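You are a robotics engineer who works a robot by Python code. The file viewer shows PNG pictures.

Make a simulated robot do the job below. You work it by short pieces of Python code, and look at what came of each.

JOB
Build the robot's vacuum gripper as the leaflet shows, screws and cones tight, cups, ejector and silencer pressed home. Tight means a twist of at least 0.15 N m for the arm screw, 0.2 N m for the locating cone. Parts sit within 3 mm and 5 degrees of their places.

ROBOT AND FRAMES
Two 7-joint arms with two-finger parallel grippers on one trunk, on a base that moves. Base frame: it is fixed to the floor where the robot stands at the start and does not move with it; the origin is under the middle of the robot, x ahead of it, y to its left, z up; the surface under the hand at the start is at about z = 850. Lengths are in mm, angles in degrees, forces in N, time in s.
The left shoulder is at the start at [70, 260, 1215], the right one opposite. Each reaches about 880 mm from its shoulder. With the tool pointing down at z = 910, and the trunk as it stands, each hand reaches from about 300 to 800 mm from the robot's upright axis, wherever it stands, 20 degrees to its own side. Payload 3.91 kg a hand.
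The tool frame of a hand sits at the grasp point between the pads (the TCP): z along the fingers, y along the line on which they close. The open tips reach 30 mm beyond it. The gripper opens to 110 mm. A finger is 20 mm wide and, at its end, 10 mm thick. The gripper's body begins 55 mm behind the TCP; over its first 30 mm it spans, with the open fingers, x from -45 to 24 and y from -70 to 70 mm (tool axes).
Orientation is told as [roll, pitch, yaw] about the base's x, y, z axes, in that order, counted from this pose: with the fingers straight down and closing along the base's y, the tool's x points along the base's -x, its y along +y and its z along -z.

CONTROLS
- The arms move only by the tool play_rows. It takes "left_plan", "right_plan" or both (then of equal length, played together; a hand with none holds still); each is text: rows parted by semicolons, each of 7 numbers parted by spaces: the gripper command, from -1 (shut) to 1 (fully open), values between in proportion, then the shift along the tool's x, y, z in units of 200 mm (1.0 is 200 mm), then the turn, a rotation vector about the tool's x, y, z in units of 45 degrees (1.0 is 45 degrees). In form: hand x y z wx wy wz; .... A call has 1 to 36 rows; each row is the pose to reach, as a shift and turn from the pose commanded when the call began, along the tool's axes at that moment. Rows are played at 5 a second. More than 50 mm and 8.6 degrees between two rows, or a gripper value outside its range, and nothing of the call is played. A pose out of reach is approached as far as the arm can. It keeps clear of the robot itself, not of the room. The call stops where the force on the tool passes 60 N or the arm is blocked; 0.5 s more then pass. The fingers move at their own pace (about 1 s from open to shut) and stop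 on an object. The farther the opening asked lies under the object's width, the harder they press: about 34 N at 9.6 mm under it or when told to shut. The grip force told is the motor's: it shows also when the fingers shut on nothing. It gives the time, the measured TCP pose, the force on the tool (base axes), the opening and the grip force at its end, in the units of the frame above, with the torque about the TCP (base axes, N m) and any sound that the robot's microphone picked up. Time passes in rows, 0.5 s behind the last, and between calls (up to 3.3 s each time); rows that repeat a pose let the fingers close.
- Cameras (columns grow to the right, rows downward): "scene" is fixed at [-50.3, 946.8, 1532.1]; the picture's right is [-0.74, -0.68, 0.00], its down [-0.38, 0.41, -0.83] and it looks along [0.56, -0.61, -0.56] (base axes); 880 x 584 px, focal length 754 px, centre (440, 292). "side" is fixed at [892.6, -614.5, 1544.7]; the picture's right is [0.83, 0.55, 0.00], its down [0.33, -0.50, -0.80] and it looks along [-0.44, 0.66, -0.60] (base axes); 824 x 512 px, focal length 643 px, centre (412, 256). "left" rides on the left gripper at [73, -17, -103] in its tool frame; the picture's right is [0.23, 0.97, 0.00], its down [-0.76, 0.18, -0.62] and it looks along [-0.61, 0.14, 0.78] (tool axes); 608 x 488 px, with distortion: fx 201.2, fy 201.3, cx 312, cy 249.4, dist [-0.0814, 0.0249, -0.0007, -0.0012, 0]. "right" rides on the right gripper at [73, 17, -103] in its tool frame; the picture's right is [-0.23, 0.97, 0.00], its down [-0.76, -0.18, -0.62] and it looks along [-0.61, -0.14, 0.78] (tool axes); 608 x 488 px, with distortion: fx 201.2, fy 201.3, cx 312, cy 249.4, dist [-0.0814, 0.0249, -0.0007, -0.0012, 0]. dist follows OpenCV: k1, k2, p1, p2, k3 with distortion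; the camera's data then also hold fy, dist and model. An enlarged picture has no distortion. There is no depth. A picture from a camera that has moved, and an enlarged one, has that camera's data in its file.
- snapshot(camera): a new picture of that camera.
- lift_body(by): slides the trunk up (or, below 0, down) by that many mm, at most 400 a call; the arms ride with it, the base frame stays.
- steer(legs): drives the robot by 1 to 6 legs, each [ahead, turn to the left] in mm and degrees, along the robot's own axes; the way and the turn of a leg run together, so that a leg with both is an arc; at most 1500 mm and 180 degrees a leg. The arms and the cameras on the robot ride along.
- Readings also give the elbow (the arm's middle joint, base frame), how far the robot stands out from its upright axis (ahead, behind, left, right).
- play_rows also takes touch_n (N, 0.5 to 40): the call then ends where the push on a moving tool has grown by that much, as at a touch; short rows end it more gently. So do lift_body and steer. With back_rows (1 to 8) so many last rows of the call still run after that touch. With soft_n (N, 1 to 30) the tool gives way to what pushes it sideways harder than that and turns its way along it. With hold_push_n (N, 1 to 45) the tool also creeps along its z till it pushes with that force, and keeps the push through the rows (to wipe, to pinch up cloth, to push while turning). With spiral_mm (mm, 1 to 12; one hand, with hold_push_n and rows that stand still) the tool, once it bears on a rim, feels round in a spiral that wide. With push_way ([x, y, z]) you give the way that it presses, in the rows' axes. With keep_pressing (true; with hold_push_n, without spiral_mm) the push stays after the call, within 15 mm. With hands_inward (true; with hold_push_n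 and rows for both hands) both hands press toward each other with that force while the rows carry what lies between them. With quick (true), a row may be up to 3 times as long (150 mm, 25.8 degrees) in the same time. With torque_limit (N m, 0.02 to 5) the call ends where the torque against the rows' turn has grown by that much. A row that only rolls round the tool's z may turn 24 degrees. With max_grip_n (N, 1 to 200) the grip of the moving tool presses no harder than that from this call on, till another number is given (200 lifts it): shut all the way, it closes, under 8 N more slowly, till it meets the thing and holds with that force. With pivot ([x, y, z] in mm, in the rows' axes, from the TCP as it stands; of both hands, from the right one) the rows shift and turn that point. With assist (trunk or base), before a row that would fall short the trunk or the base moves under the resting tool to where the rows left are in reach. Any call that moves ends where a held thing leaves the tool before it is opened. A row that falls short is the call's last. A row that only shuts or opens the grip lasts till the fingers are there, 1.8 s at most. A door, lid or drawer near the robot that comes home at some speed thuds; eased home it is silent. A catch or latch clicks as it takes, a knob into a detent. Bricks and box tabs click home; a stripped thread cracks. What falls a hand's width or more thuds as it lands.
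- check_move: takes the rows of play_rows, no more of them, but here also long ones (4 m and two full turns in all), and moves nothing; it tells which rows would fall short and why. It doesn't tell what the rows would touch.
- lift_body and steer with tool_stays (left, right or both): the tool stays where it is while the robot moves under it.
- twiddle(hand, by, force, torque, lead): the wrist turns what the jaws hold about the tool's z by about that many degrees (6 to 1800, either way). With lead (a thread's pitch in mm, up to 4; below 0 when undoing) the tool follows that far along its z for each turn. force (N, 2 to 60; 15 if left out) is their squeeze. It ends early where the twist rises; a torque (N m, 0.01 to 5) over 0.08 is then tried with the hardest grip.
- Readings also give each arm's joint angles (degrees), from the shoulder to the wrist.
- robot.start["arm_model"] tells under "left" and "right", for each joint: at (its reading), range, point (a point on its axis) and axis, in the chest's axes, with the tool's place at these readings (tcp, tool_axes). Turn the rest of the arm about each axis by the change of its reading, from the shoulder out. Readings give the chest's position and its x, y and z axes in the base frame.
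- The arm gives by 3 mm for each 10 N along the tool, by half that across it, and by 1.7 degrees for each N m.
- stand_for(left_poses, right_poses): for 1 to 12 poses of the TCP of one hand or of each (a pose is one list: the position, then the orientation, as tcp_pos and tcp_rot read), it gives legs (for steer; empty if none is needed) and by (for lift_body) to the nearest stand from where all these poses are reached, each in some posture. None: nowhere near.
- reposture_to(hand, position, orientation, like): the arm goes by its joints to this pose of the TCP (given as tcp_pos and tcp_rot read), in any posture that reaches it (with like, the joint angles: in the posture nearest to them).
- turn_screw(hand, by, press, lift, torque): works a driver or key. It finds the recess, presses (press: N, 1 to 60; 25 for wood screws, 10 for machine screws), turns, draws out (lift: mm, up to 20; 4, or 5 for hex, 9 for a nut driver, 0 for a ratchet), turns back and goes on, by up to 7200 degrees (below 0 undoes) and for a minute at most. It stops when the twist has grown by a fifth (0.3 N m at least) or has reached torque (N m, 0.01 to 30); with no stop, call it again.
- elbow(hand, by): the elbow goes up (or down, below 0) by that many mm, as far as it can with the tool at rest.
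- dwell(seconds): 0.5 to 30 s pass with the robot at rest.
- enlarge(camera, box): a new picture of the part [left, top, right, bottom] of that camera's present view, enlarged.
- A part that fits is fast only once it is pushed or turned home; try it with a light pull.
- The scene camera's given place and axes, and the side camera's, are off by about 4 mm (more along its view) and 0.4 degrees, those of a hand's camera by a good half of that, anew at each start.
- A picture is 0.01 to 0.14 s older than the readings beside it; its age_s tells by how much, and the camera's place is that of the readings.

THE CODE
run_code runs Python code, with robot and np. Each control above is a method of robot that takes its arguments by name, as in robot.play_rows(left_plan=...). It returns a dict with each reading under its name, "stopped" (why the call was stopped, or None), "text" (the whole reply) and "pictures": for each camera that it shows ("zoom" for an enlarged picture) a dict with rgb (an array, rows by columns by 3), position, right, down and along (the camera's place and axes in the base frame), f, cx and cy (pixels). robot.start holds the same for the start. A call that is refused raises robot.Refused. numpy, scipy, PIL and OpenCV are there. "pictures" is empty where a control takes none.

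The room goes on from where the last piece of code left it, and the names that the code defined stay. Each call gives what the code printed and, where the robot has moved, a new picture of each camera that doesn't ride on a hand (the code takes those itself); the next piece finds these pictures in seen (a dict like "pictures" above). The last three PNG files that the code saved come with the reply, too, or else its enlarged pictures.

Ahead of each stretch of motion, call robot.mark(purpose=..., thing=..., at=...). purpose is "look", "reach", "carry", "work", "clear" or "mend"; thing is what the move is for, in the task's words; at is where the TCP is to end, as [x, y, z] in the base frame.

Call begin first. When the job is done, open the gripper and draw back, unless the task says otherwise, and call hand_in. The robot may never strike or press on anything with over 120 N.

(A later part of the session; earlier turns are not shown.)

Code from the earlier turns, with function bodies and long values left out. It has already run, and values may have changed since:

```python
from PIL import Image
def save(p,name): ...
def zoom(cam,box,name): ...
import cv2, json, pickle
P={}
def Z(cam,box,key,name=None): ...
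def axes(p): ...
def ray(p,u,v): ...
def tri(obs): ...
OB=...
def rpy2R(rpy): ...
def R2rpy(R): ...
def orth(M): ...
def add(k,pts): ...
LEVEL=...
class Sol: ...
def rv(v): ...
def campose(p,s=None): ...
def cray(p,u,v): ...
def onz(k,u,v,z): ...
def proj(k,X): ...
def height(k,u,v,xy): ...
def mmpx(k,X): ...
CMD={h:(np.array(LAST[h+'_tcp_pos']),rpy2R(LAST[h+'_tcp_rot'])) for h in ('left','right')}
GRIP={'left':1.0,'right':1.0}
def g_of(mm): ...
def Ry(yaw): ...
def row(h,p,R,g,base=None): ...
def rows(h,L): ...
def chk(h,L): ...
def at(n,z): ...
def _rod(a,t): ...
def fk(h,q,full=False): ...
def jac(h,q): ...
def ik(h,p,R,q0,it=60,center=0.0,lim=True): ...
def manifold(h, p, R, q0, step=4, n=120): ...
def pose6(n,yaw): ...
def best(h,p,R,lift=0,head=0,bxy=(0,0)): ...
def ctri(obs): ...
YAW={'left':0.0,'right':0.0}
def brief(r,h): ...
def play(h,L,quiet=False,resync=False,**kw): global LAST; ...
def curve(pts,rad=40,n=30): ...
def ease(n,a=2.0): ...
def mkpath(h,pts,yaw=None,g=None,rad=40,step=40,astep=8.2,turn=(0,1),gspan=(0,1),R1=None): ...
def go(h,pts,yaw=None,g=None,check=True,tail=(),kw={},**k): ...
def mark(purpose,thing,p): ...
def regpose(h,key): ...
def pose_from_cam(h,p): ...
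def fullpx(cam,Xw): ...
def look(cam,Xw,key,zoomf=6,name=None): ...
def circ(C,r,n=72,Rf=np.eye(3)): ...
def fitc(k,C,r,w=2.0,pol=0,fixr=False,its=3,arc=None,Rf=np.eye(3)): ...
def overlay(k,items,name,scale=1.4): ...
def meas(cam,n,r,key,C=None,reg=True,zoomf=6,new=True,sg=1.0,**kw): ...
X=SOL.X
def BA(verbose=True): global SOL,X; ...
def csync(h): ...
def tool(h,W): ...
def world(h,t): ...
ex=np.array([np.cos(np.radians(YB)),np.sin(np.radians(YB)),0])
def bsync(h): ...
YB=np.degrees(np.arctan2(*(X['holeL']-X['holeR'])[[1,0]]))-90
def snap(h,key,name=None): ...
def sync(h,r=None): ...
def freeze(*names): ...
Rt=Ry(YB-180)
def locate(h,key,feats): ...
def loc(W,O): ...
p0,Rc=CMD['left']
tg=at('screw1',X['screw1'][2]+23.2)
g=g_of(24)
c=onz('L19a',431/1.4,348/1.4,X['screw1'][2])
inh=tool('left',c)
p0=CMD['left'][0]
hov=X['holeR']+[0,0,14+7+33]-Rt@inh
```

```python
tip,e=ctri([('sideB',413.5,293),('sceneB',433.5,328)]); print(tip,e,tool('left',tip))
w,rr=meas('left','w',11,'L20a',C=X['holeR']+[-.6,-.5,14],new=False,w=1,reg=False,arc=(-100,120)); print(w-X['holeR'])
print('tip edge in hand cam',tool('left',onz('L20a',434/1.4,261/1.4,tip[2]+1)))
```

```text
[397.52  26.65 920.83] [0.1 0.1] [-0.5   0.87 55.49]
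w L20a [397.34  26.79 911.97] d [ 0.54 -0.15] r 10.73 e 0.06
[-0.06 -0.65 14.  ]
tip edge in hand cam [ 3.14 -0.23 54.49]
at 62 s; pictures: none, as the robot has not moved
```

```python
tipT=np.array([-0.7,0,55.5]); bsync('left')
ent=X['holeR']+[-0.15,-0.3,0]-Rt@tipT; print(ent,CMD['left'][0])
mark('carry','arm screw',ent)
r=play('left',[(ent+[0,0,z],Rt,-1) for z in (19,16,14,12,9,6,3,1,-1,-3,-5)],touch_n=4)
snap('left','L21')
locate('left','L21',[('ejL',4.4,1),('ejR',4.4,1),('studR',2.7,-1)])
print('tip',world('left',tipT)-X['holeR'])
look('left',world('left',inh+[0,0,10]),'L21a',6); overlay('L21a',[circ(world('left',inh),6.4,24),circ(X['holeR']+[0,0,14],11,36)],'a.png')
look('scene',world('left',inh+[0,0,20]),'sceneB',6,'c.png');
```

```text
[397.94  27.28 953.47] [397.69  27.82 976.32]
t 64.7 stop: stopped in row 11 (left hand): the force on the tool changed by as much as was asked; the commanded pose now lies on the row's line, as far along as the tool got | p [397.   28.  948.3] rot [  -0.1   -0.1 -169.1] F [-0.7 -0.3 -2.4] M [-0.04  0.01 -0.01] open 11.4 grip 33.5
   q [  84.3    0.8 -114.   104.1  -68.1  -11.    23.3] read-cmd [-0.94  0.72 -0.17] chest z 1357.2
   >> left joints allow a turn about the tool's z of: [200.0, -150.0]
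   >> stopped in row 11 (left hand): the force on the tool changed by as much as was asked; the commanded pose now lies on the row's line, as far along as the tool got
L21 pose [397.04  27.1  948.14] [  -0.2    -0.21 -169.08] | cam-read [ 0.71 -0.54 -0.29] pose-cmd [ 0.29  0.15 -0.06]
ejL L21_ejL [373.68 150.05 897.93] d [ 0.21 -0.95] r 4.43 e 0.02
ejR L21_ejR [379.6  118.89 897.96] d [ 0.04 -0.76] r 4.44 e 0.02
studR L21_studR [408.38 -33.07 931.82] d [-0.85  0.2 ] r 2.65 e 0.02
   -> [397.87  27.31 948.87] [  -0.33   -0.21 -168.89] minus cmd [1.12 0.36 0.67]
tip [-0.41  0.02 -4.59]
at 65 s; pictures: scene, side, a.png, c.png
```

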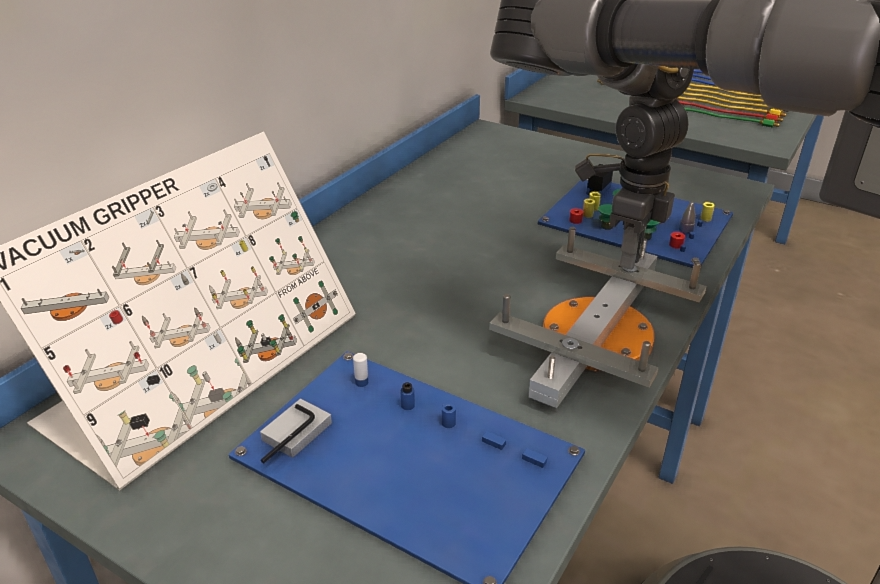

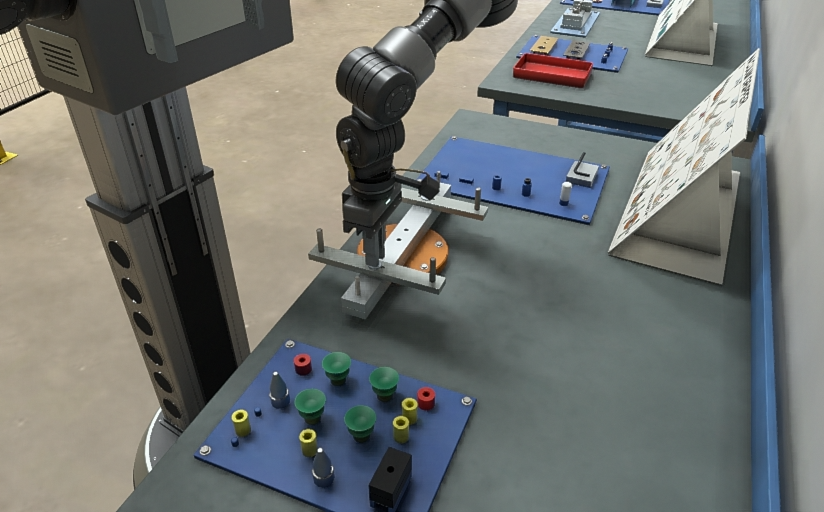

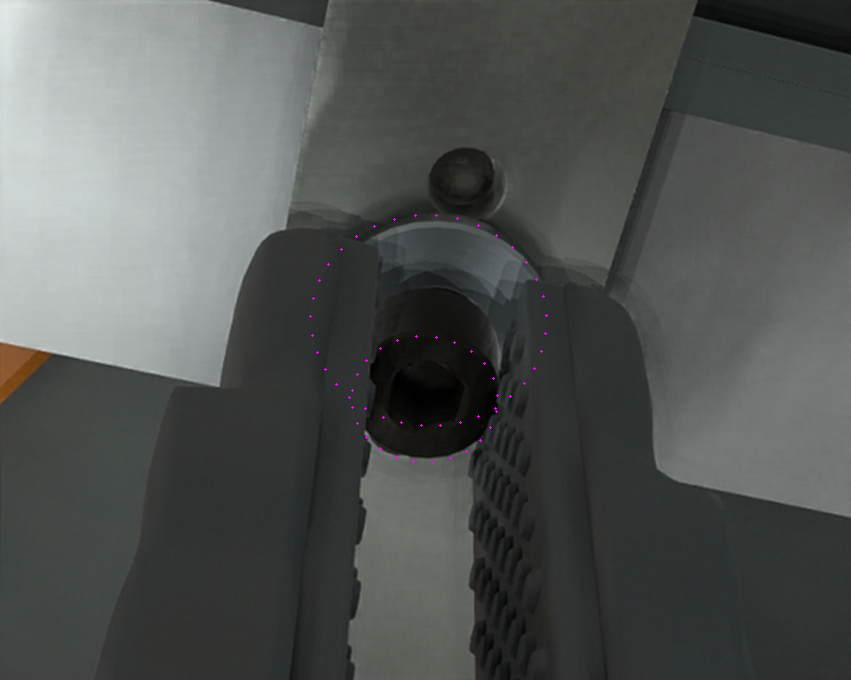

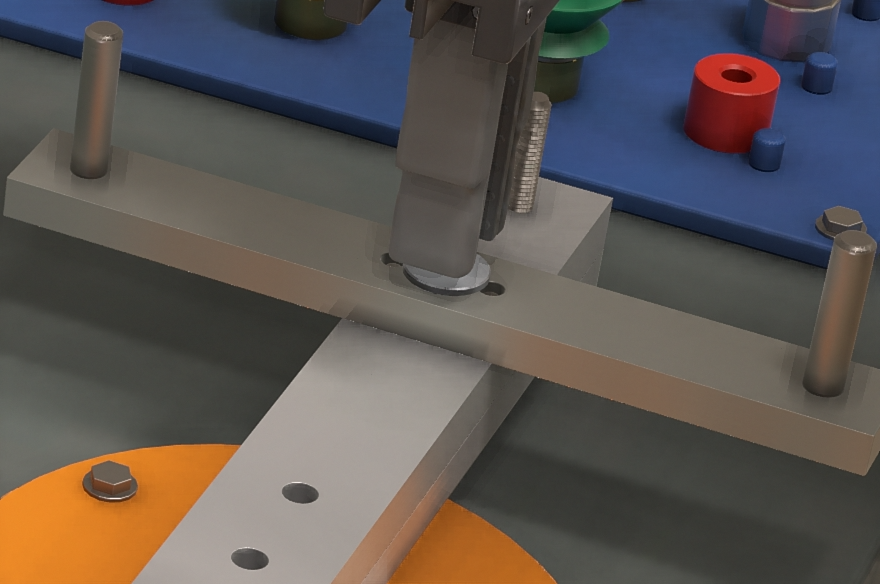

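```python
mark('work','arm screw',CMD['left'][0]-[0,0,5])
r=robot.twiddle(hand='left',by=1800,force=15,torque=0.25,lead=1.25); LAST=r; brief(r,'left'); sync('left')
GRIP['left']=g_of(r['left_opening'])
snap('left','L22')
look('left',X['holeR']+[0,0,20],'L22a',6,'a.png')
look('scene',X['holeR']+[0,0,20],'sceneB',6,'b.png');look('side',X['holeR']+[0,0,20],'sideB',6,'c.png');
```

```text
t 129.9 stop: None | p [397.   27.8 944.5] rot [0.1 0.  9.9] F [-0.3  0.1 -0.3] M [-0.02 -0.01  0.01] open 20.1 grip 0.2
   q [  83.     1.1 -113.1  103.7  -68.9  -12.2 -158.4] read-cmd [ 0.25  0.85 -3.7 ] chest z 1357.2
   >> fingers rolled: 1260.0
   >> strokes: 8
L22 pose [396.84  26.86 944.51] [0.05 0.03 9.87] | cam-read [ 0.04 -0.67  0.28] pose-cmd [0.09 0.11 0.11]
at 130 s; pictures: scene, side, a.png, b.png, c.png
```

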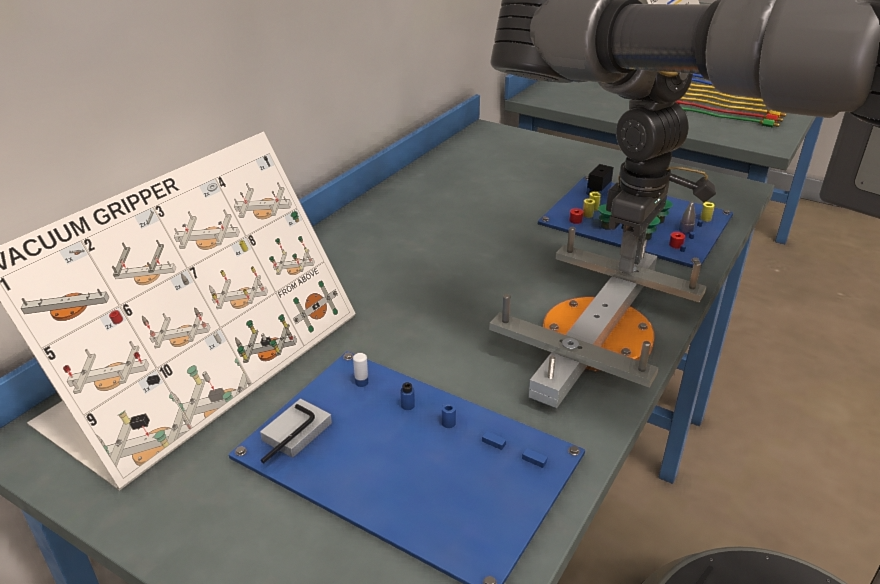

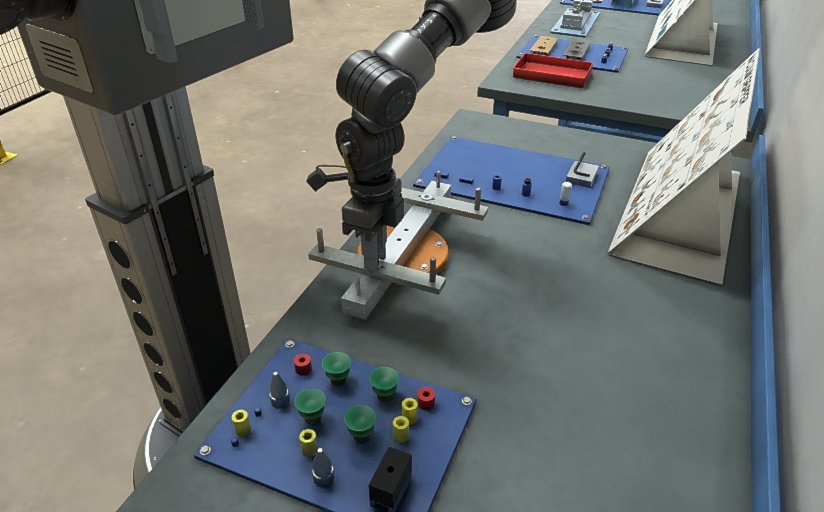

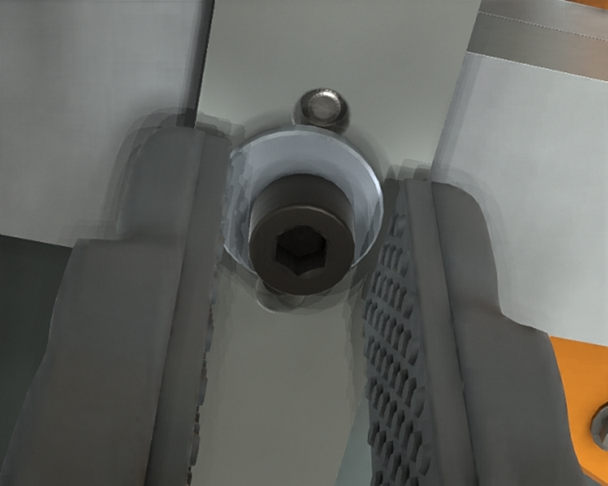

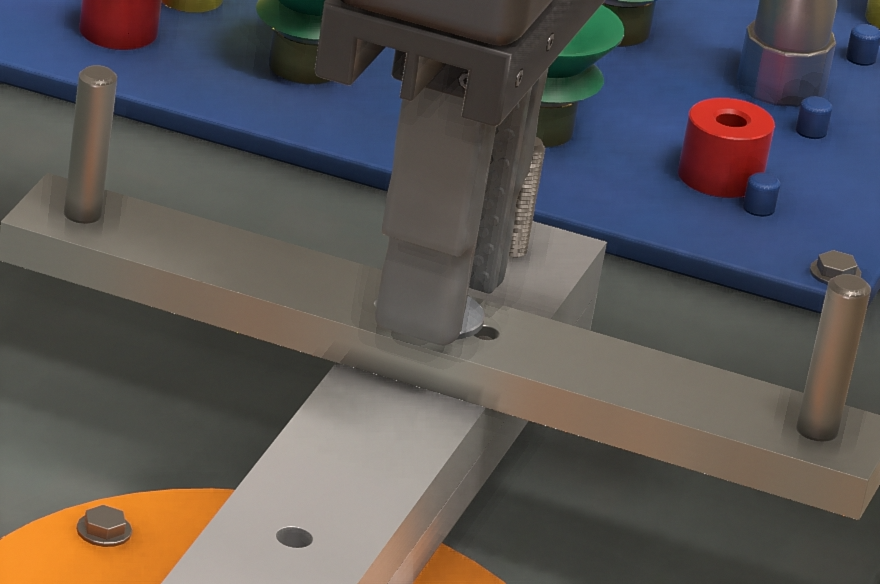

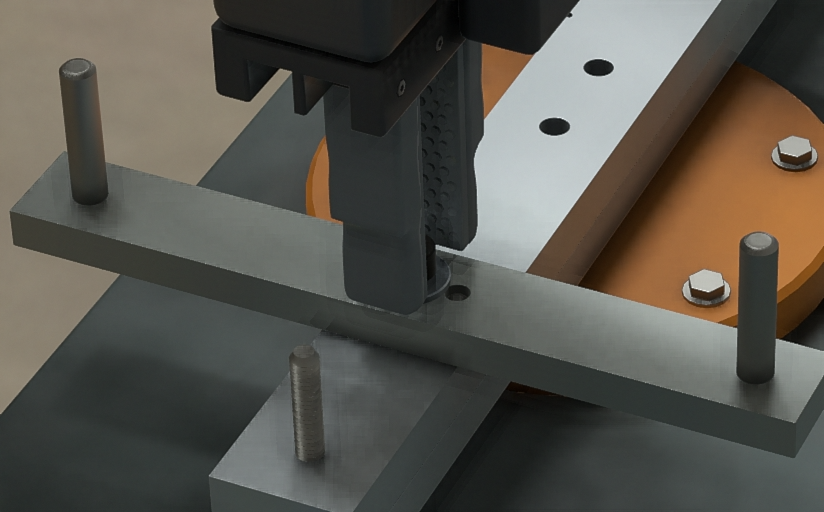

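```python
print(r['text'])
YAW['left']=-350.0
locate('left','L22',[('ejL',4.4,1),('ejR',4.4,1),('studR',2.7,-1)])
print(height('L22a',302,250,X['holeR']))
overlay('L22a',[circ(X['holeR']+[0,0,22],6.4,24),circ(X['holeR']+[0,0,14],11,36),circ(X['holeR']+[0,0,14],6.5,24)],'a.png',2)
```

```text
time_s: 129.9
left_tcp_pos: [397.0, 27.8, 944.5]
left_tcp_rot: [0.1, 0.0, 9.9]
left_contact_force: [-0.3, 0.1, -0.3]
left_mean force: [0.22, -0.23, 0.07]
left_wrist_torque: [-0.02, -0.01, 0.01]
left_opening: 20.1
left_gripper_force: 0.2
left_joint angles: [83.0, 1.1, -113.1, 103.7, -68.9, -12.2, -158.4]
left_elbow: [444.7, 239.1, 1295.9]
right_tcp_pos: [348.6, -168.8, 1343.9]
right_tcp_rot: [0.2, -0.1, 0.0]
right_contact_force: [-0.4, -0.9, 1.0]
right_mean force: [-0.13, 0.12, 0.12]
right_wrist_torque: [0.0, 0.02, 0.0]
right_opening: 110.0
right_gripper_force: 0.1
right_joint angles: [138.4, 29.4, -93.9, 132.1, -73.8, 44.2, -162.1]
right_elbow: [303.6, -417.3, 1613.3]
trunk travel left (down, up): [-867.0, 73.0]
robot x, y, heading: [1.1, -1.8, -0.0]
stands out: [511.0, 284.0, 327.0, 483.0]
chest position: [0.6, -1.0, 1357.2]
chest axes: [[1.0, 0.0, -0.0002], [0.0, 1.0, 0.0002], [0.0002, -0.0002, 1.0]]
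fingers rolled: 1260.0
strokes: 8
ejL L22_ejL [372.8  150.16 897.92] d [-0.63 -0.82] r 4.39 e 0.02
ejR L22_ejR [378.74 118.8  897.94] d [-0.78 -0.83] r 4.40 e 0.02
studR L22_studR [408.1  -34.01 931.79] d [-1.04 -0.73] r 2.67 e 0.02
   -> [397.16  27.22 944.65] [0.05 0.02 9.95] minus cmd [0.41 0.47 0.25]
[397.01  27.39 920.68]
at 130 s; pictures: a.png
```

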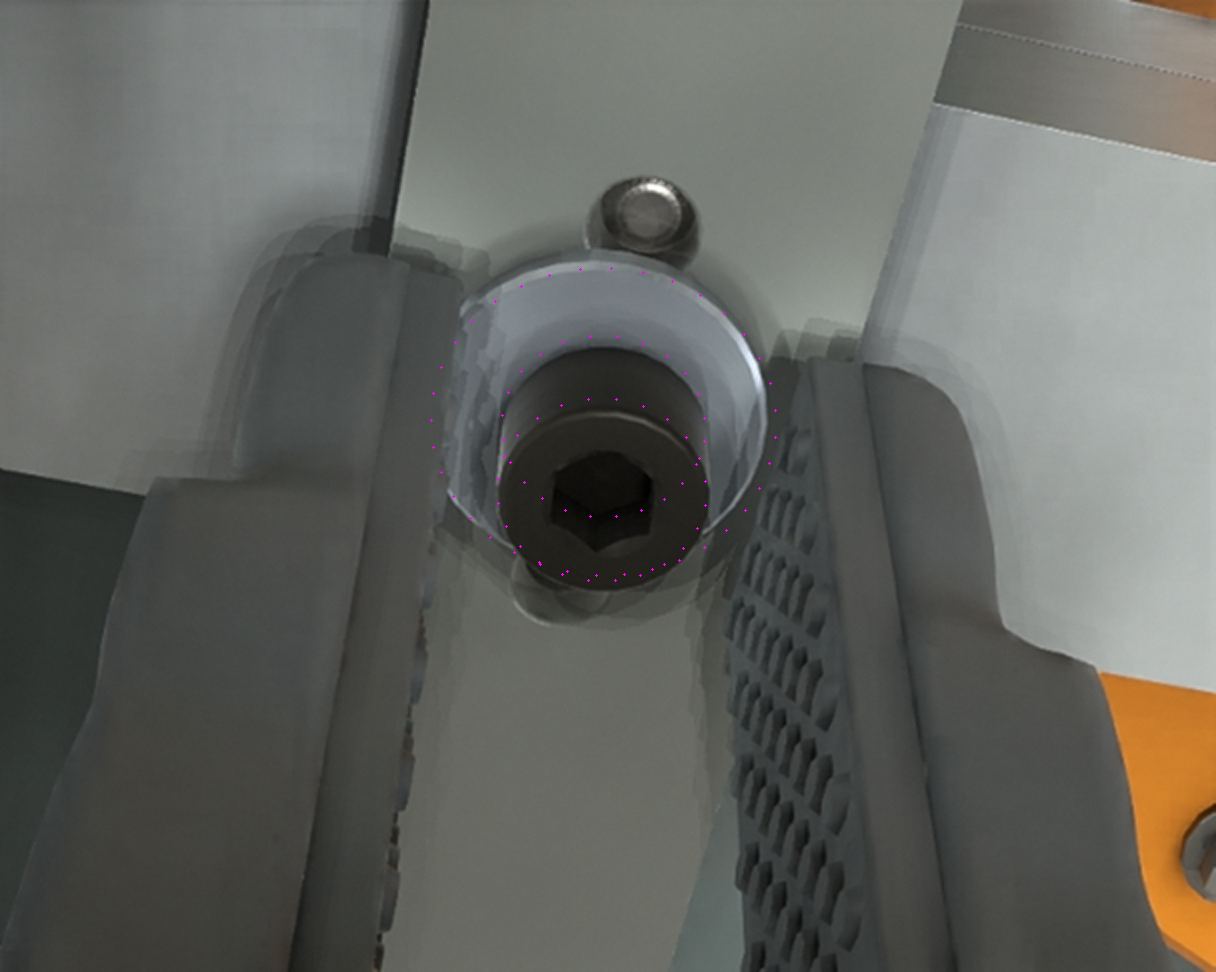

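```python
mark('work','arm screw',CMD['left'][0]-[0,0,.7])
r=robot.twiddle(hand='left',by=720,force=15,torque=0.25,lead=1.25); LAST=r; brief(r,'left'); sync('left')
GRIP['left']=g_of(r['left_opening'])
snap('left','L23')
look('left',X['holeR']+[0,0,20],'L23a',6)
overlay('L23a',[circ(X['holeR']+[0,0,22],6.4,24),circ(X['holeR']+[0,0,14],11,36),circ(X['holeR']+[0,0,14],6.5,24)],'a.png',1.4)
```

```text
t 179.9 stop: it turns too hard, or the strokes slip, at about 0.23 N m | p [397.3  29.4 941.8] rot [  0.    0.1 134.6] F [0.3 0.1 0.4] M [-0.03  0.01  0.02] open 20.0 grip 0.1
   q [  74.4    3.8 -101.2  101.6  -81.2  -17.7  -37.4] read-cmd [ 0.55  2.65 -2.6 ] chest z 1357.2
   >> fingers rolled: 374.0
   >> strokes: 6
   >> stopped: it turns too hard, or the strokes slip, at about 0.23 N m
L23 pose [397.    27.83 941.84] [  0.02   0.04 134.54] | cam-read [-0.4  -2.78  0.36] pose-cmd [-0.05 -0.52  0.14]
at 180 s; pictures: scene, side, a.png
```

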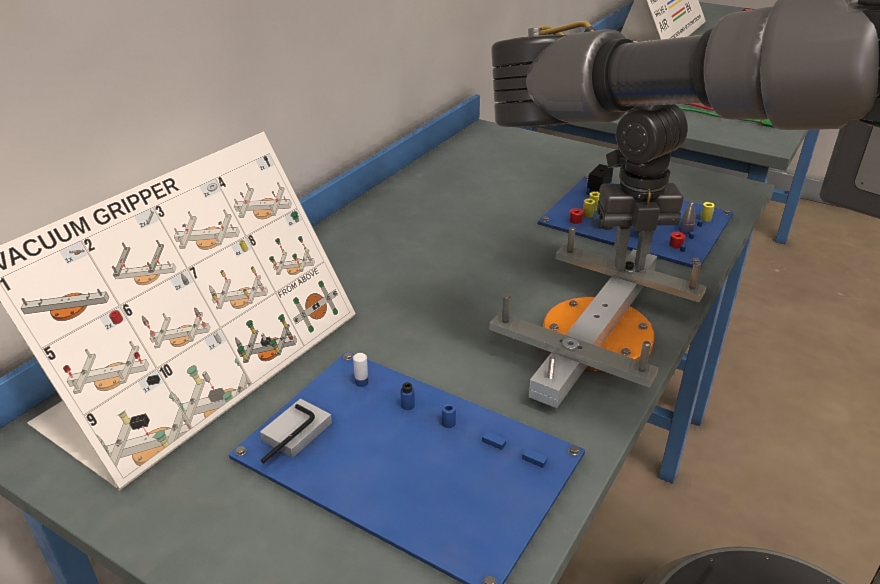

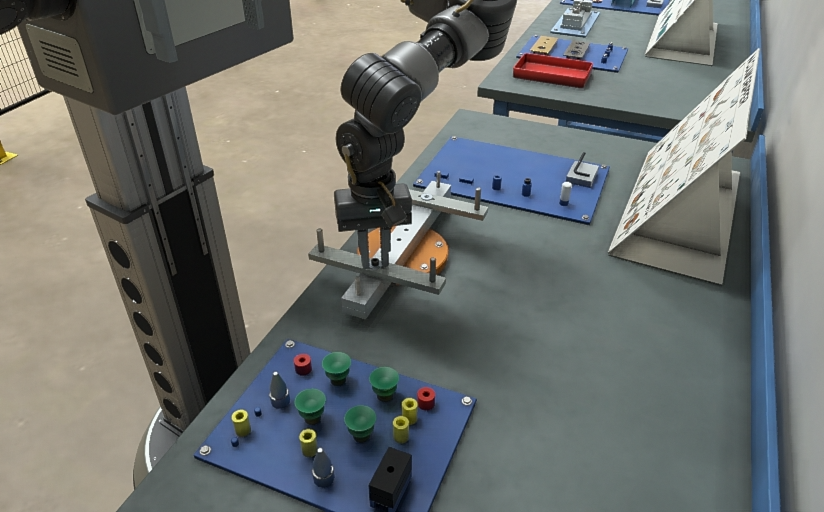

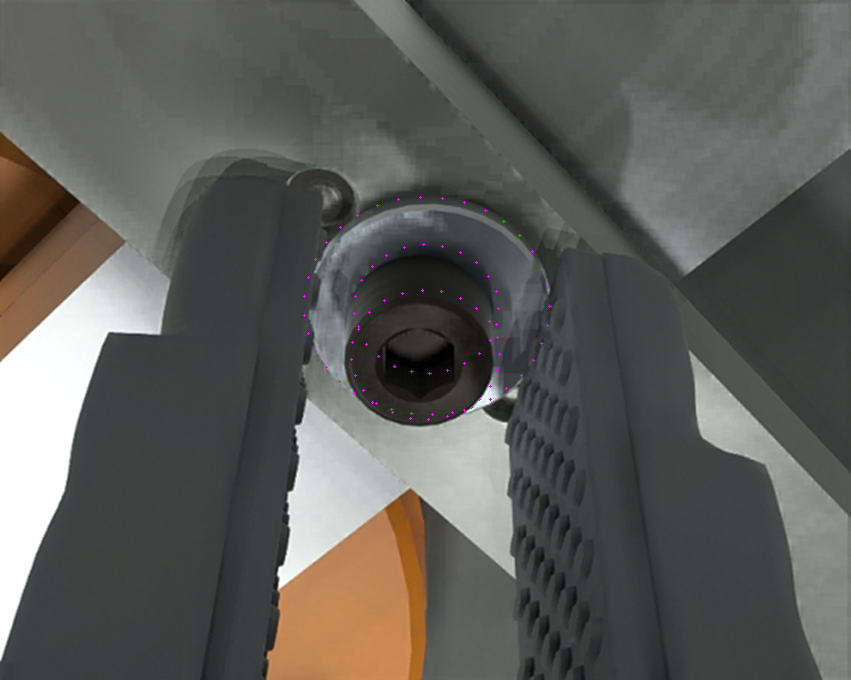

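```python
YAW['left']=134.6-360
def crop(k,Xw,half=70,scale=5):
    u,v=proj(k,Xw); im=Image.fromarray(P[k]['rgb']).crop((int(u)-half,int(v)-half,int(u)+half,int(v)+half)).resize((2*half*scale,2*half*scale),Image.BICUBIC); return np.array(im),(int(u)-half,int(v)-half)
def cropov(k,Xw,items,half=70,scale=5,gain=1.0):
    im,(u0,v0)=crop(k,Xw,half,scale); im=(255*(im/255.)**(1/gain)).astype(np.uint8).copy()
    for pts in items:
        for u,v in proj(k,np.atleast_2d(pts)):
            cv2.circle(im,(int(round((u-u0+.5)*scale-.5)),int(round((v-v0+.5)*scale-.5))),1,(255,0,255),-1)
    return im
C=X['holeR']+[0,0,18]
look('scene',C,'sceneB',6);look('side',C,'sideB',6)
it=[circ(X['holeR']+[0,0,22],6.4,24),circ(X['holeR']+[0,0,14],11,36)]
Image.fromarray(np.hstack([cropov(k,C,it,60,5,1.5) for k in ('sceneB','sideB')])).save('a.png')
```

```text
at 180 s; pictures: a.png
```

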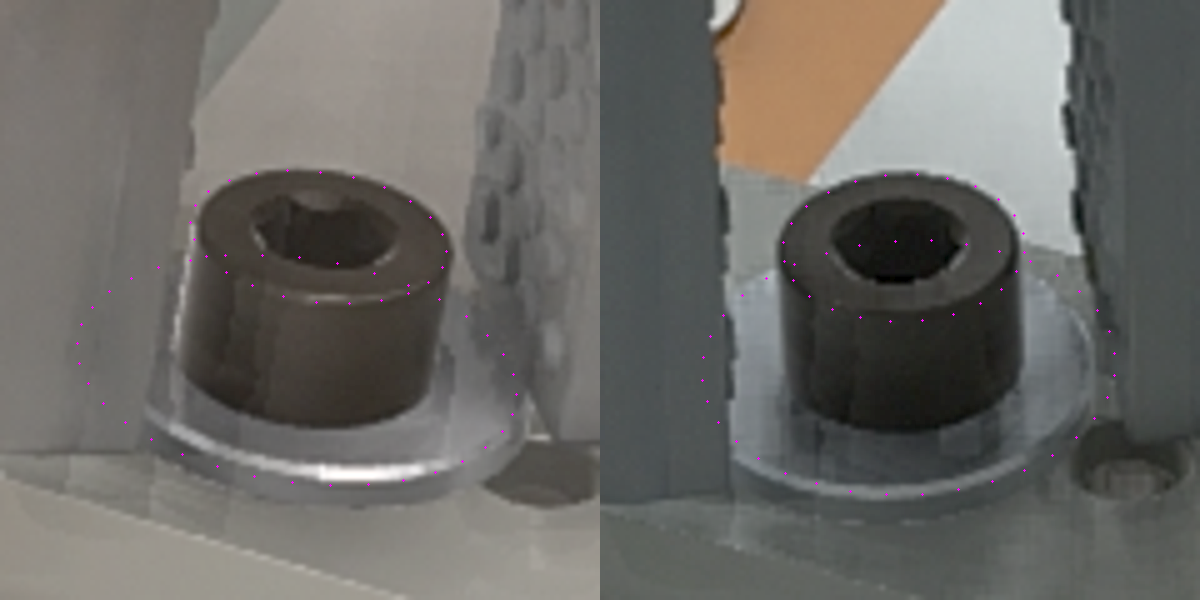

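```python
p0,Rc=CMD['left']
hov=at('screw2',926); mark('reach','arm screw',at('screw2',915.8))
r=go('left',[[p0[0],p0[1],1000],[hov[0],hov[1],1000],hov],yaw=YB-180,g=g_of(24),gspan=(.2,.8),rad=[35,50],step=40,turn=(.05,.9))
snap('left','L24')
look('left',X['screw2'],'L24a',6); look('left',X['sil'],'L24b',6)
overlay('L24a',[circ(X['screw2'],6.4,24),X['screw2']],'a.png');overlay('L24b',[circ(X['sil'],7.3,24),X['sil']],'b.png')
```

```text
t 183.4 stop: None | p [472.2 437.  927.3] rot [  -0.1   -0.1 -169. ] F [-0.7  0.6 -0.1] M [-0.02 -0.01 -0.02] open 23.9 grip 0.0
   q [  84.8   54.3 -118.1   94.1  -58.    -5.1  -39.8] read-cmd [0.39 1.06 1.3 ] chest z 1356.0
   >> left joints allow a turn about the tool's z of: [140.0, -220.0]
L24 pose [471.69 435.88 926.8 ] [   0.05   -0.04 -168.87] | cam-read [-1.11 -1.27 -1.43] pose-cmd [-0.12 -0.06  0.8 ]
at 183 s; pictures: scene, side, a.png, b.png
```

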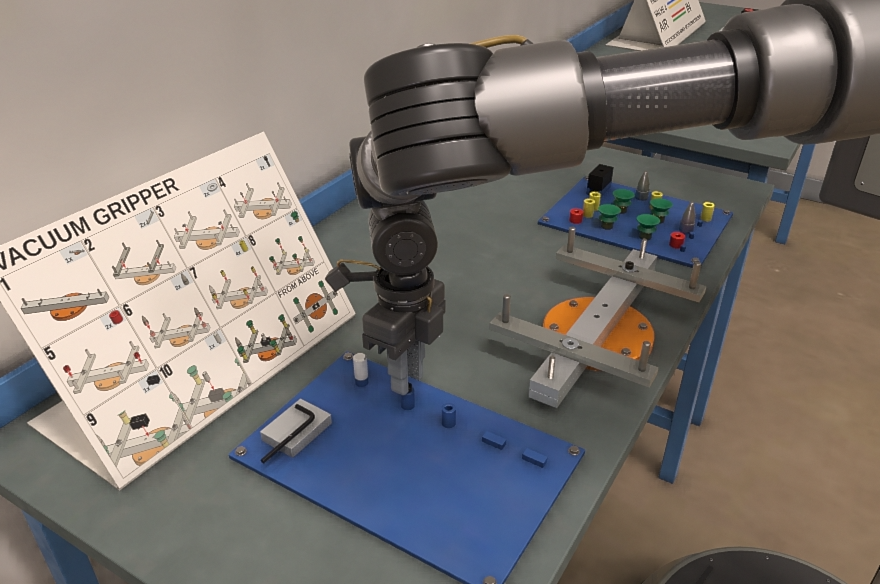

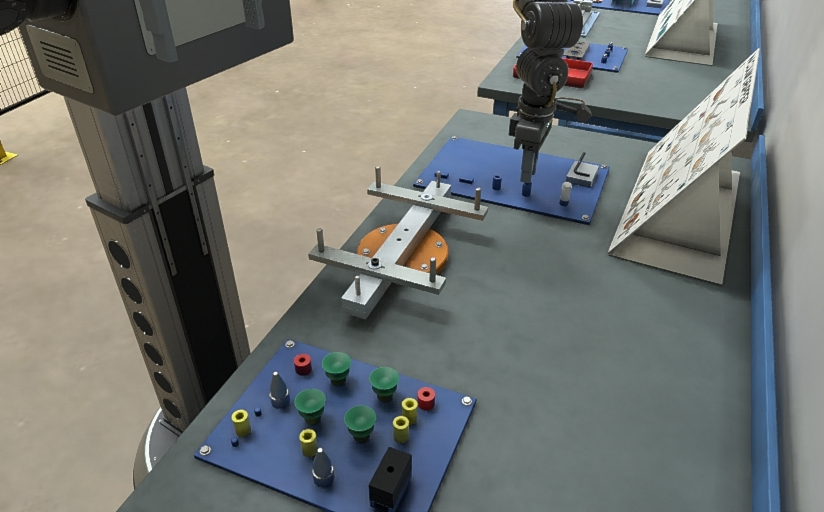

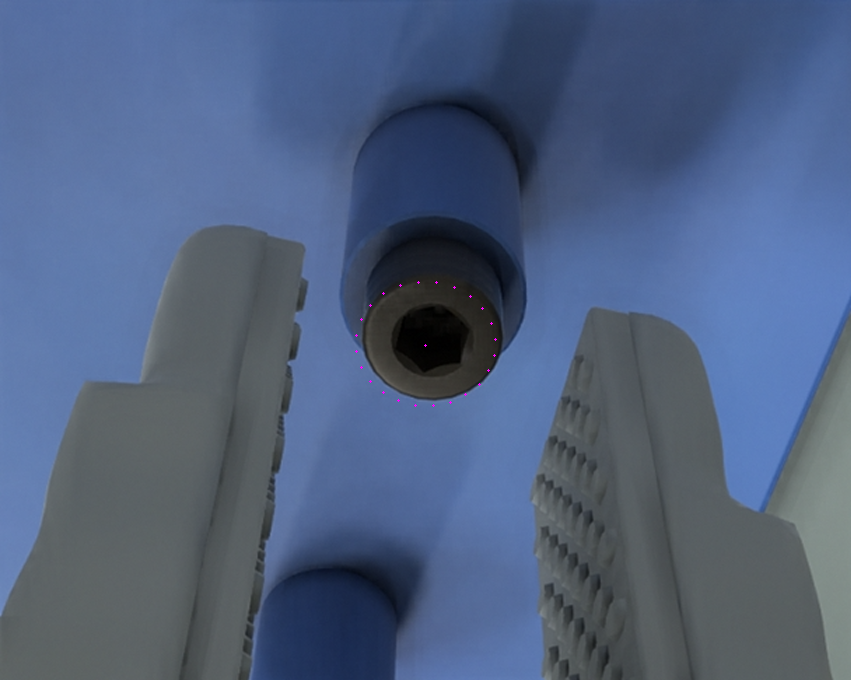

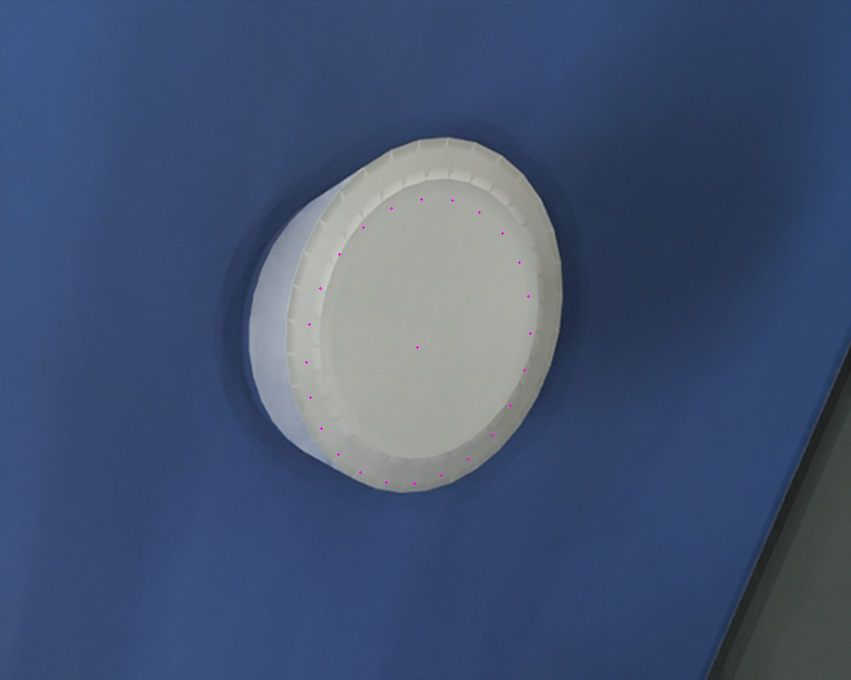

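```python
OB['screw2'].append(('L24a',432.5/1.4,340/1.4,.7)); OB['sil'].append(('L24b',428/1.4,324/1.4,2.5))
BA(False); print(X['screw2'],X['sil'],tool('left',X['screw2']))
bsync('left'); tg=at('screw2',X['screw2'][2]+23.6)-0.3*ex; g=g_of(24)
mark('reach','arm screw',tg)
r=play('left',[(tg+[0,0,4],Rt,g),(tg+[0,0,1],Rt,g),(tg,Rt,g),(tg,Rt,-1)])
snap('left','L25')
look('left',X['screw2'],'L25a',6)
overlay('L25a',[circ(X['screw2'],6.4,24),X['screw2']],'a.png')
assert 10<r['left_opening']<13.5
zs=tool('left',X['screw2'])[2]; print('head top in tool',zs)
inh=np.array([0,0,zs])
freeze('screw2')
bsync('left'); p0=CMD['left'][0]
hov=X['holeL']+[0,0,14+8+31.5]-Rt@inh
mark('carry','arm screw',hov-[0,0,26])
r=go('left',[[p0[0],p0[1],1010],[hov[0],hov[1],1010],hov],yaw=YB-180,rad=[55,30],step=32)
snap('left','L26')
locate('left','L26',[('ejL',4.4,1),('ejR',4.4,1),('studL',2.7,-1)])
look('left',world('left',inh+[0,0,20]),'L26a',6); overlay('L26a',[circ(world('left',inh),6.4,24),circ(world('left',inh+[0,0,30.5]),4,24),circ(X['holeL']+[0,0,14],4.7,20),circ(X['holeL']+[0,0,14],11,36)],'b.png')
C=world('left',inh+[0,0,30]); look('side',C,'sideB',6);look('scene',C,'sceneB',6)
it=[circ(world('left',inh+[0,0,30.5]),4,20),circ(X['holeL']+[0,0,14],11,36)]
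Image.fromarray(np.hstack([cropov(k,C,it,75,4,1.5) for k in ('sceneB','sideB')])).save('c.png')
```

```text
[471.84 435.87 892.6 ] [549.08 445.46 902.54] [ 0.95  0.43 33.92]
t 184.9 stop: None | p [471.9 435.7 916.5] rot [  -0.1   -0.1 -169. ] F [-0.1  0.  -0.2] M [ 0.03 -0.01  0.01] open 11.7 grip 33.6
   q [  83.4   53.6 -118.1   92.9  -56.9   -5.4  -40.3] read-cmd [ 0.35 -0.12  0.3 ] chest z 1356.0
   >> left joints allow a turn about the tool's z of: [140.0, -220.0]
L25 pose [471.51 434.72 916.63] [   0.07   -0.03 -168.95] | cam-read [-0.72 -0.82  0.67] pose-cmd [-0.04 -1.09  0.43]
head top in tool 24.027370302473763
t 187.8 stop: None | p [354.  243.9 975.1] rot [  -0.1    0.1 -168.8] F [ 0.8 -0.4 -0.3] M [-0.03  0.02  0.01] open 11.7 grip 34.5
   q [  85.2   36.2 -115.1  131.4  -70.9  -21.1   13.5] read-cmd [-1.29  0.77 -0.06] chest z 1358.4
   >> left joints allow a turn about the tool's z of: [180.0, -150.0]
L26 pose [353.77 242.75 974.79] [  -0.03    0.16 -168.87] | cam-read [-0.17 -1.37 -0.81] pose-cmd [-1.51 -0.37 -0.37]
ejL L26_ejL [372.74 150.74 897.63] d [-0.45 -0.05] r 4.43 e 0.02
ejR L26_ejR [378.72 119.38 897.63] d [-0.54 -0.05] r 4.41 e 0.03
studL L26_studL [343.24 304.06 931.45] d [-0.46  0.36] r 2.68 e 0.02
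   -> [354.02 242.57 974.46] [  -0.01    0.18 -168.81] minus cmd [-1.27 -0.56 -0.7 ]
at 188 s; pictures: scene, side, a.png, b.png, c.png
```

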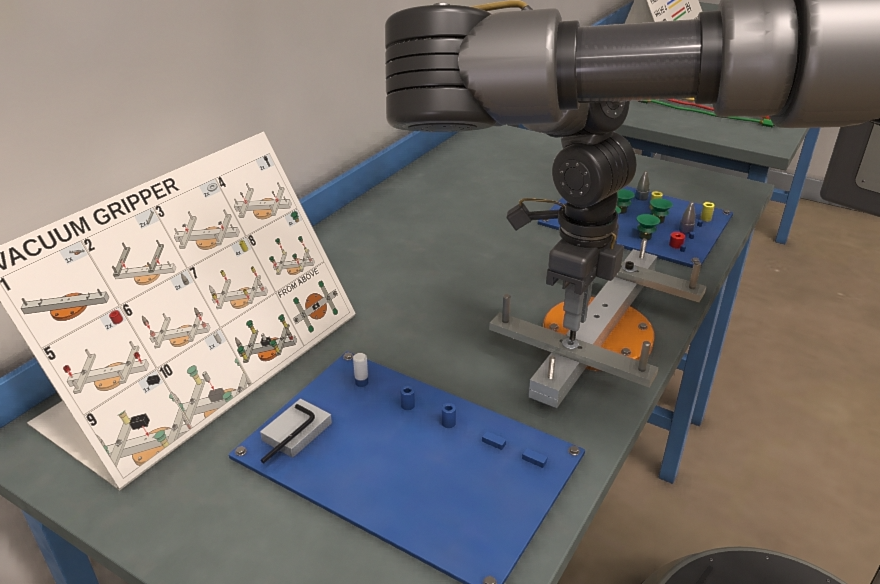

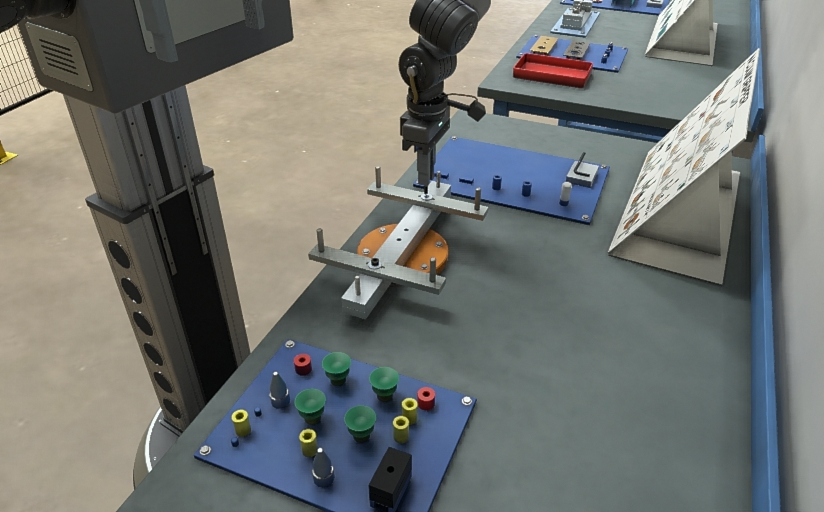

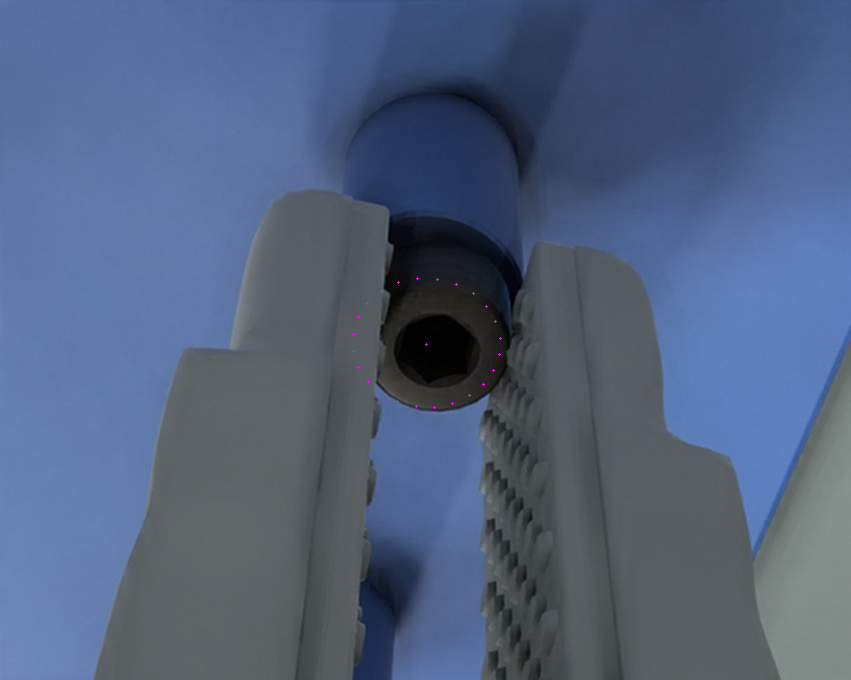

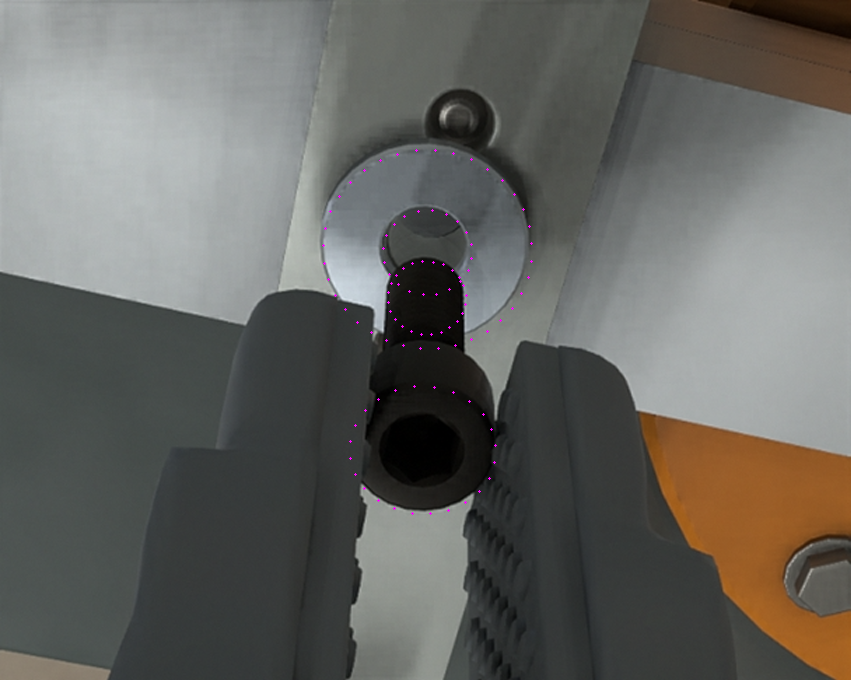

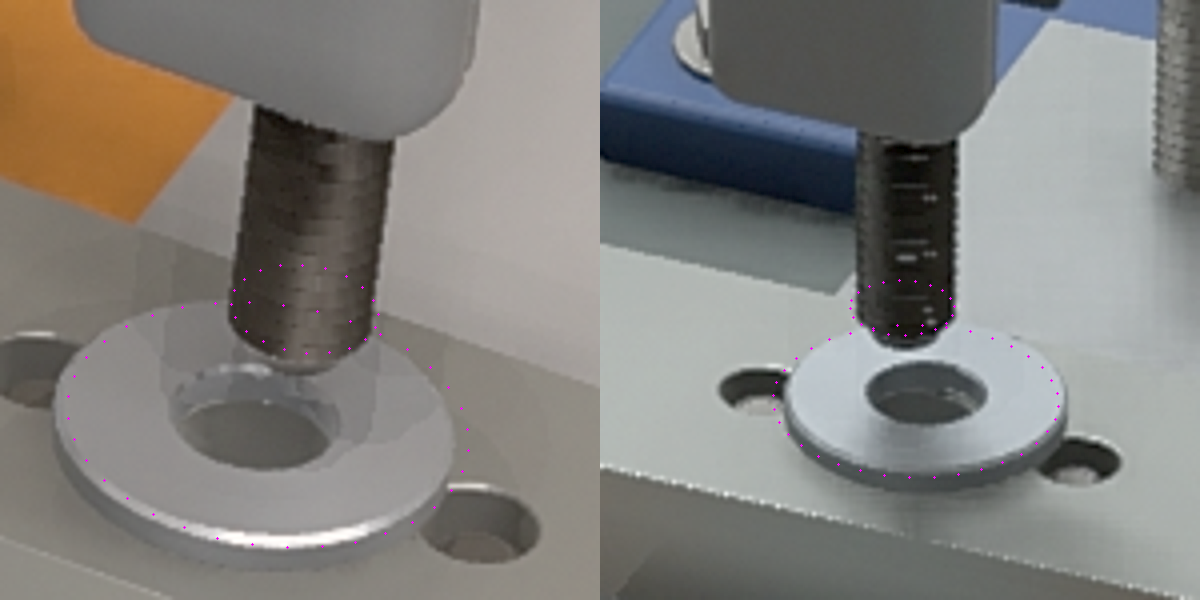

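```python
tipT=np.array([0.1,0,57.]); bsync('left')
ent=X['holeL']+[0.25,0.15,0]-Rt@tipT; print(ent,CMD['left'][0])
mark('carry','arm screw',ent-[0,0,6])
r=play('left',[(ent+[0,0,z],Rt,-1) for z in (17,15.5,14,12,8,4,1,-2,-4,-6,-8)],touch_n=4)
snap('left','L27')
locate('left','L27',[('ejL',4.4,1),('ejR',4.4,1),('studL',2.7,-1)])
print('tip',world('left',tipT)-X['holeL'])
look('left',world('left',inh+[0,0,10]),'L27a',6); overlay('L27a',[circ(world('left',inh),6.4,24),circ(X['holeL']+[0,0,14],11,36)],'a.png')
```

```text
[355.42 243.27 954.64] [354.02 242.57 974.46]
t 190.6 stop: stopped in row 11 (left hand): the force on the tool changed by as much as was asked; the commanded pose now lies on the row's line, as far along as the tool got | p [356.3 245.3 950.4] rot [  -0.1    0.1 -169.4] F [-0.5 -0.3 -0.1] M [-0.01  0.04  0.02] open 11.7 grip 34.2
   q [  82.7   35.9 -116.8  128.   -68.3  -23.4    9.5] read-cmd [0.88 2.03 3.76] chest z 1357.7
   >> left joints allow a turn about the tool's z of: [180.0, -160.0]
   >> stopped in row 11 (left hand): the force on the tool changed by as much as was asked; the commanded pose now lies on the row's line, as far along as the tool got
L27 pose [355.88 244.22 949.99] [  -0.11    0.17 -169.51] | cam-read [-0.82 -1.16 -1.15] pose-cmd [-0.17 -0.03 -0.31]
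ejL L27_ejL [373.03 151.51 897.64] d [-0.15  0.72] r 4.44 e 0.03
ejR L27_ejR [378.94 119.87 897.63] d [-0.3   0.43] r 4.42 e 0.03
studL L27_studL [343.82 305.32 931.47] d [0.17 1.55] r 2.69 e 0.02
   -> [355.62 242.93 949.5 ] [  -0.2     0.16 -169.36] minus cmd [-0.43 -1.32 -0.8 ]
tip [ 0.56  0.   -5.16]
at 191 s; pictures: scene, side, a.png
```

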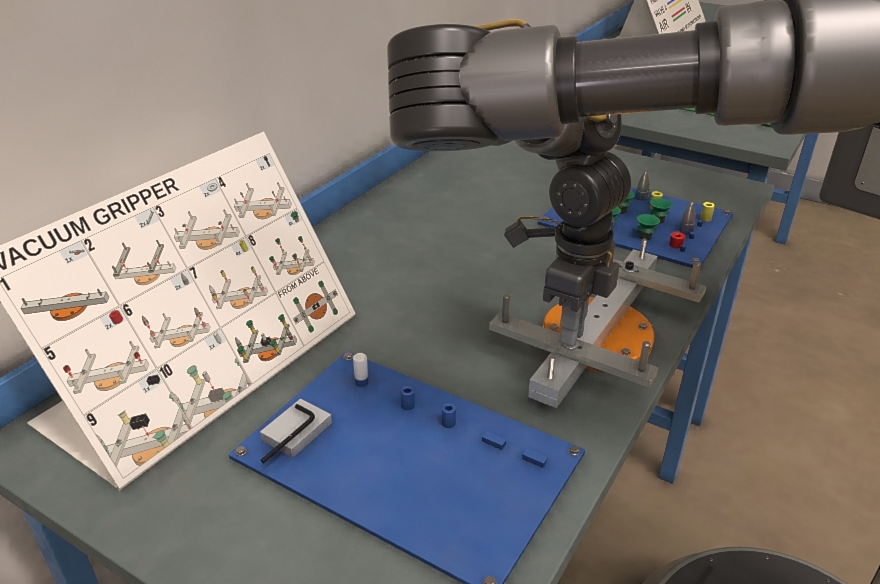

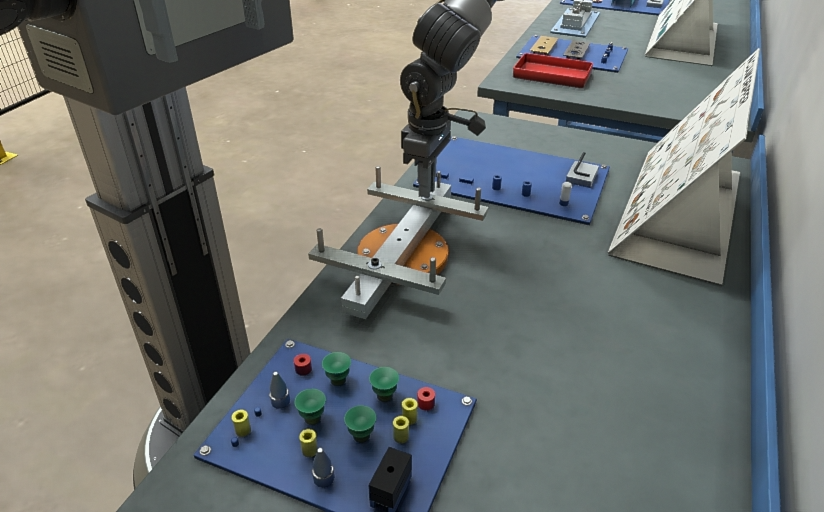

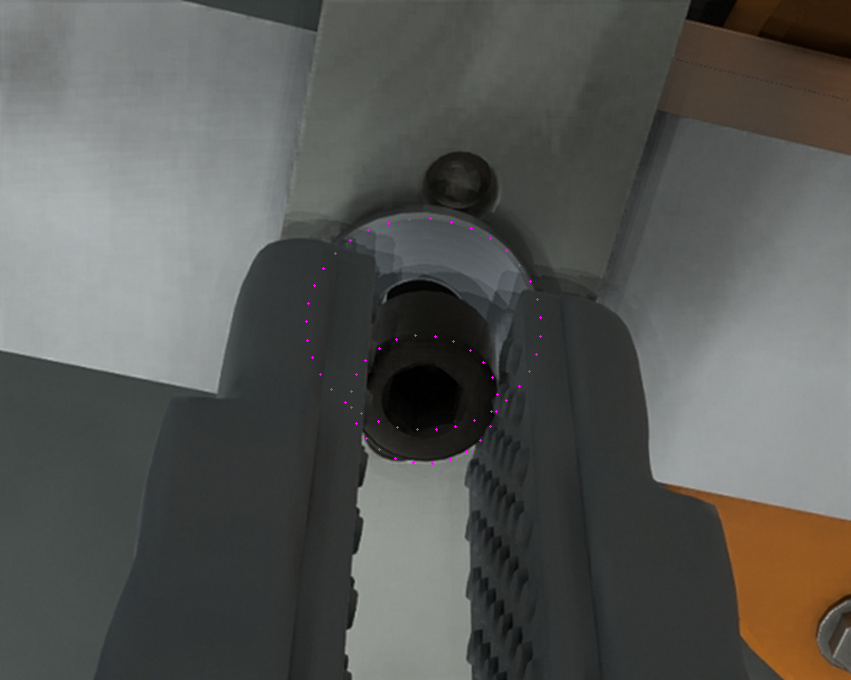

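```python
def twid(h,**kw):
    global LAST
    r=robot.twiddle(hand=h,**kw); LAST=r; brief(r,h); sync(h); GRIP[h]=g_of(r[h+'_opening']); return r
mark('work','arm screw',CMD['left'][0]-[0,0,5.8])
r=twid('left',by=1800,force=15,torque=0.22,lead=1.25)
snap('left','L28')
look('left',X['holeL']+[0,0,20],'L28a',6)
overlay('L28a',[circ(X['holeL']+[0,0,22],6.4,24),circ(X['holeL']+[0,0,14],11,36)],'a.png',1.4)
```

```text
t 255.0 stop: None | p [356.7 244.1 943.5] rot [ 0.4 -0.3 29.4] F [-0.4  0.6  0.8] M [0.   0.   0.01] open 20.1 grip 0.0
   q [  68.4   38.8  -96.1  126.8  -84.8  -25.3 -152.8] read-cmd [ 0.65 -0.15 -6.8 ] chest z 1357.8
   >> fingers rolled: 1240.0
   >> strokes: 8
L28 pose [356.07 243.42 943.31] [ 0.41 -0.28 29.45] | cam-read [-1.52  0.19 -0.42] pose-cmd [-0.38  0.37 -0.09]
at 255 s; pictures: scene, side, a.png
```

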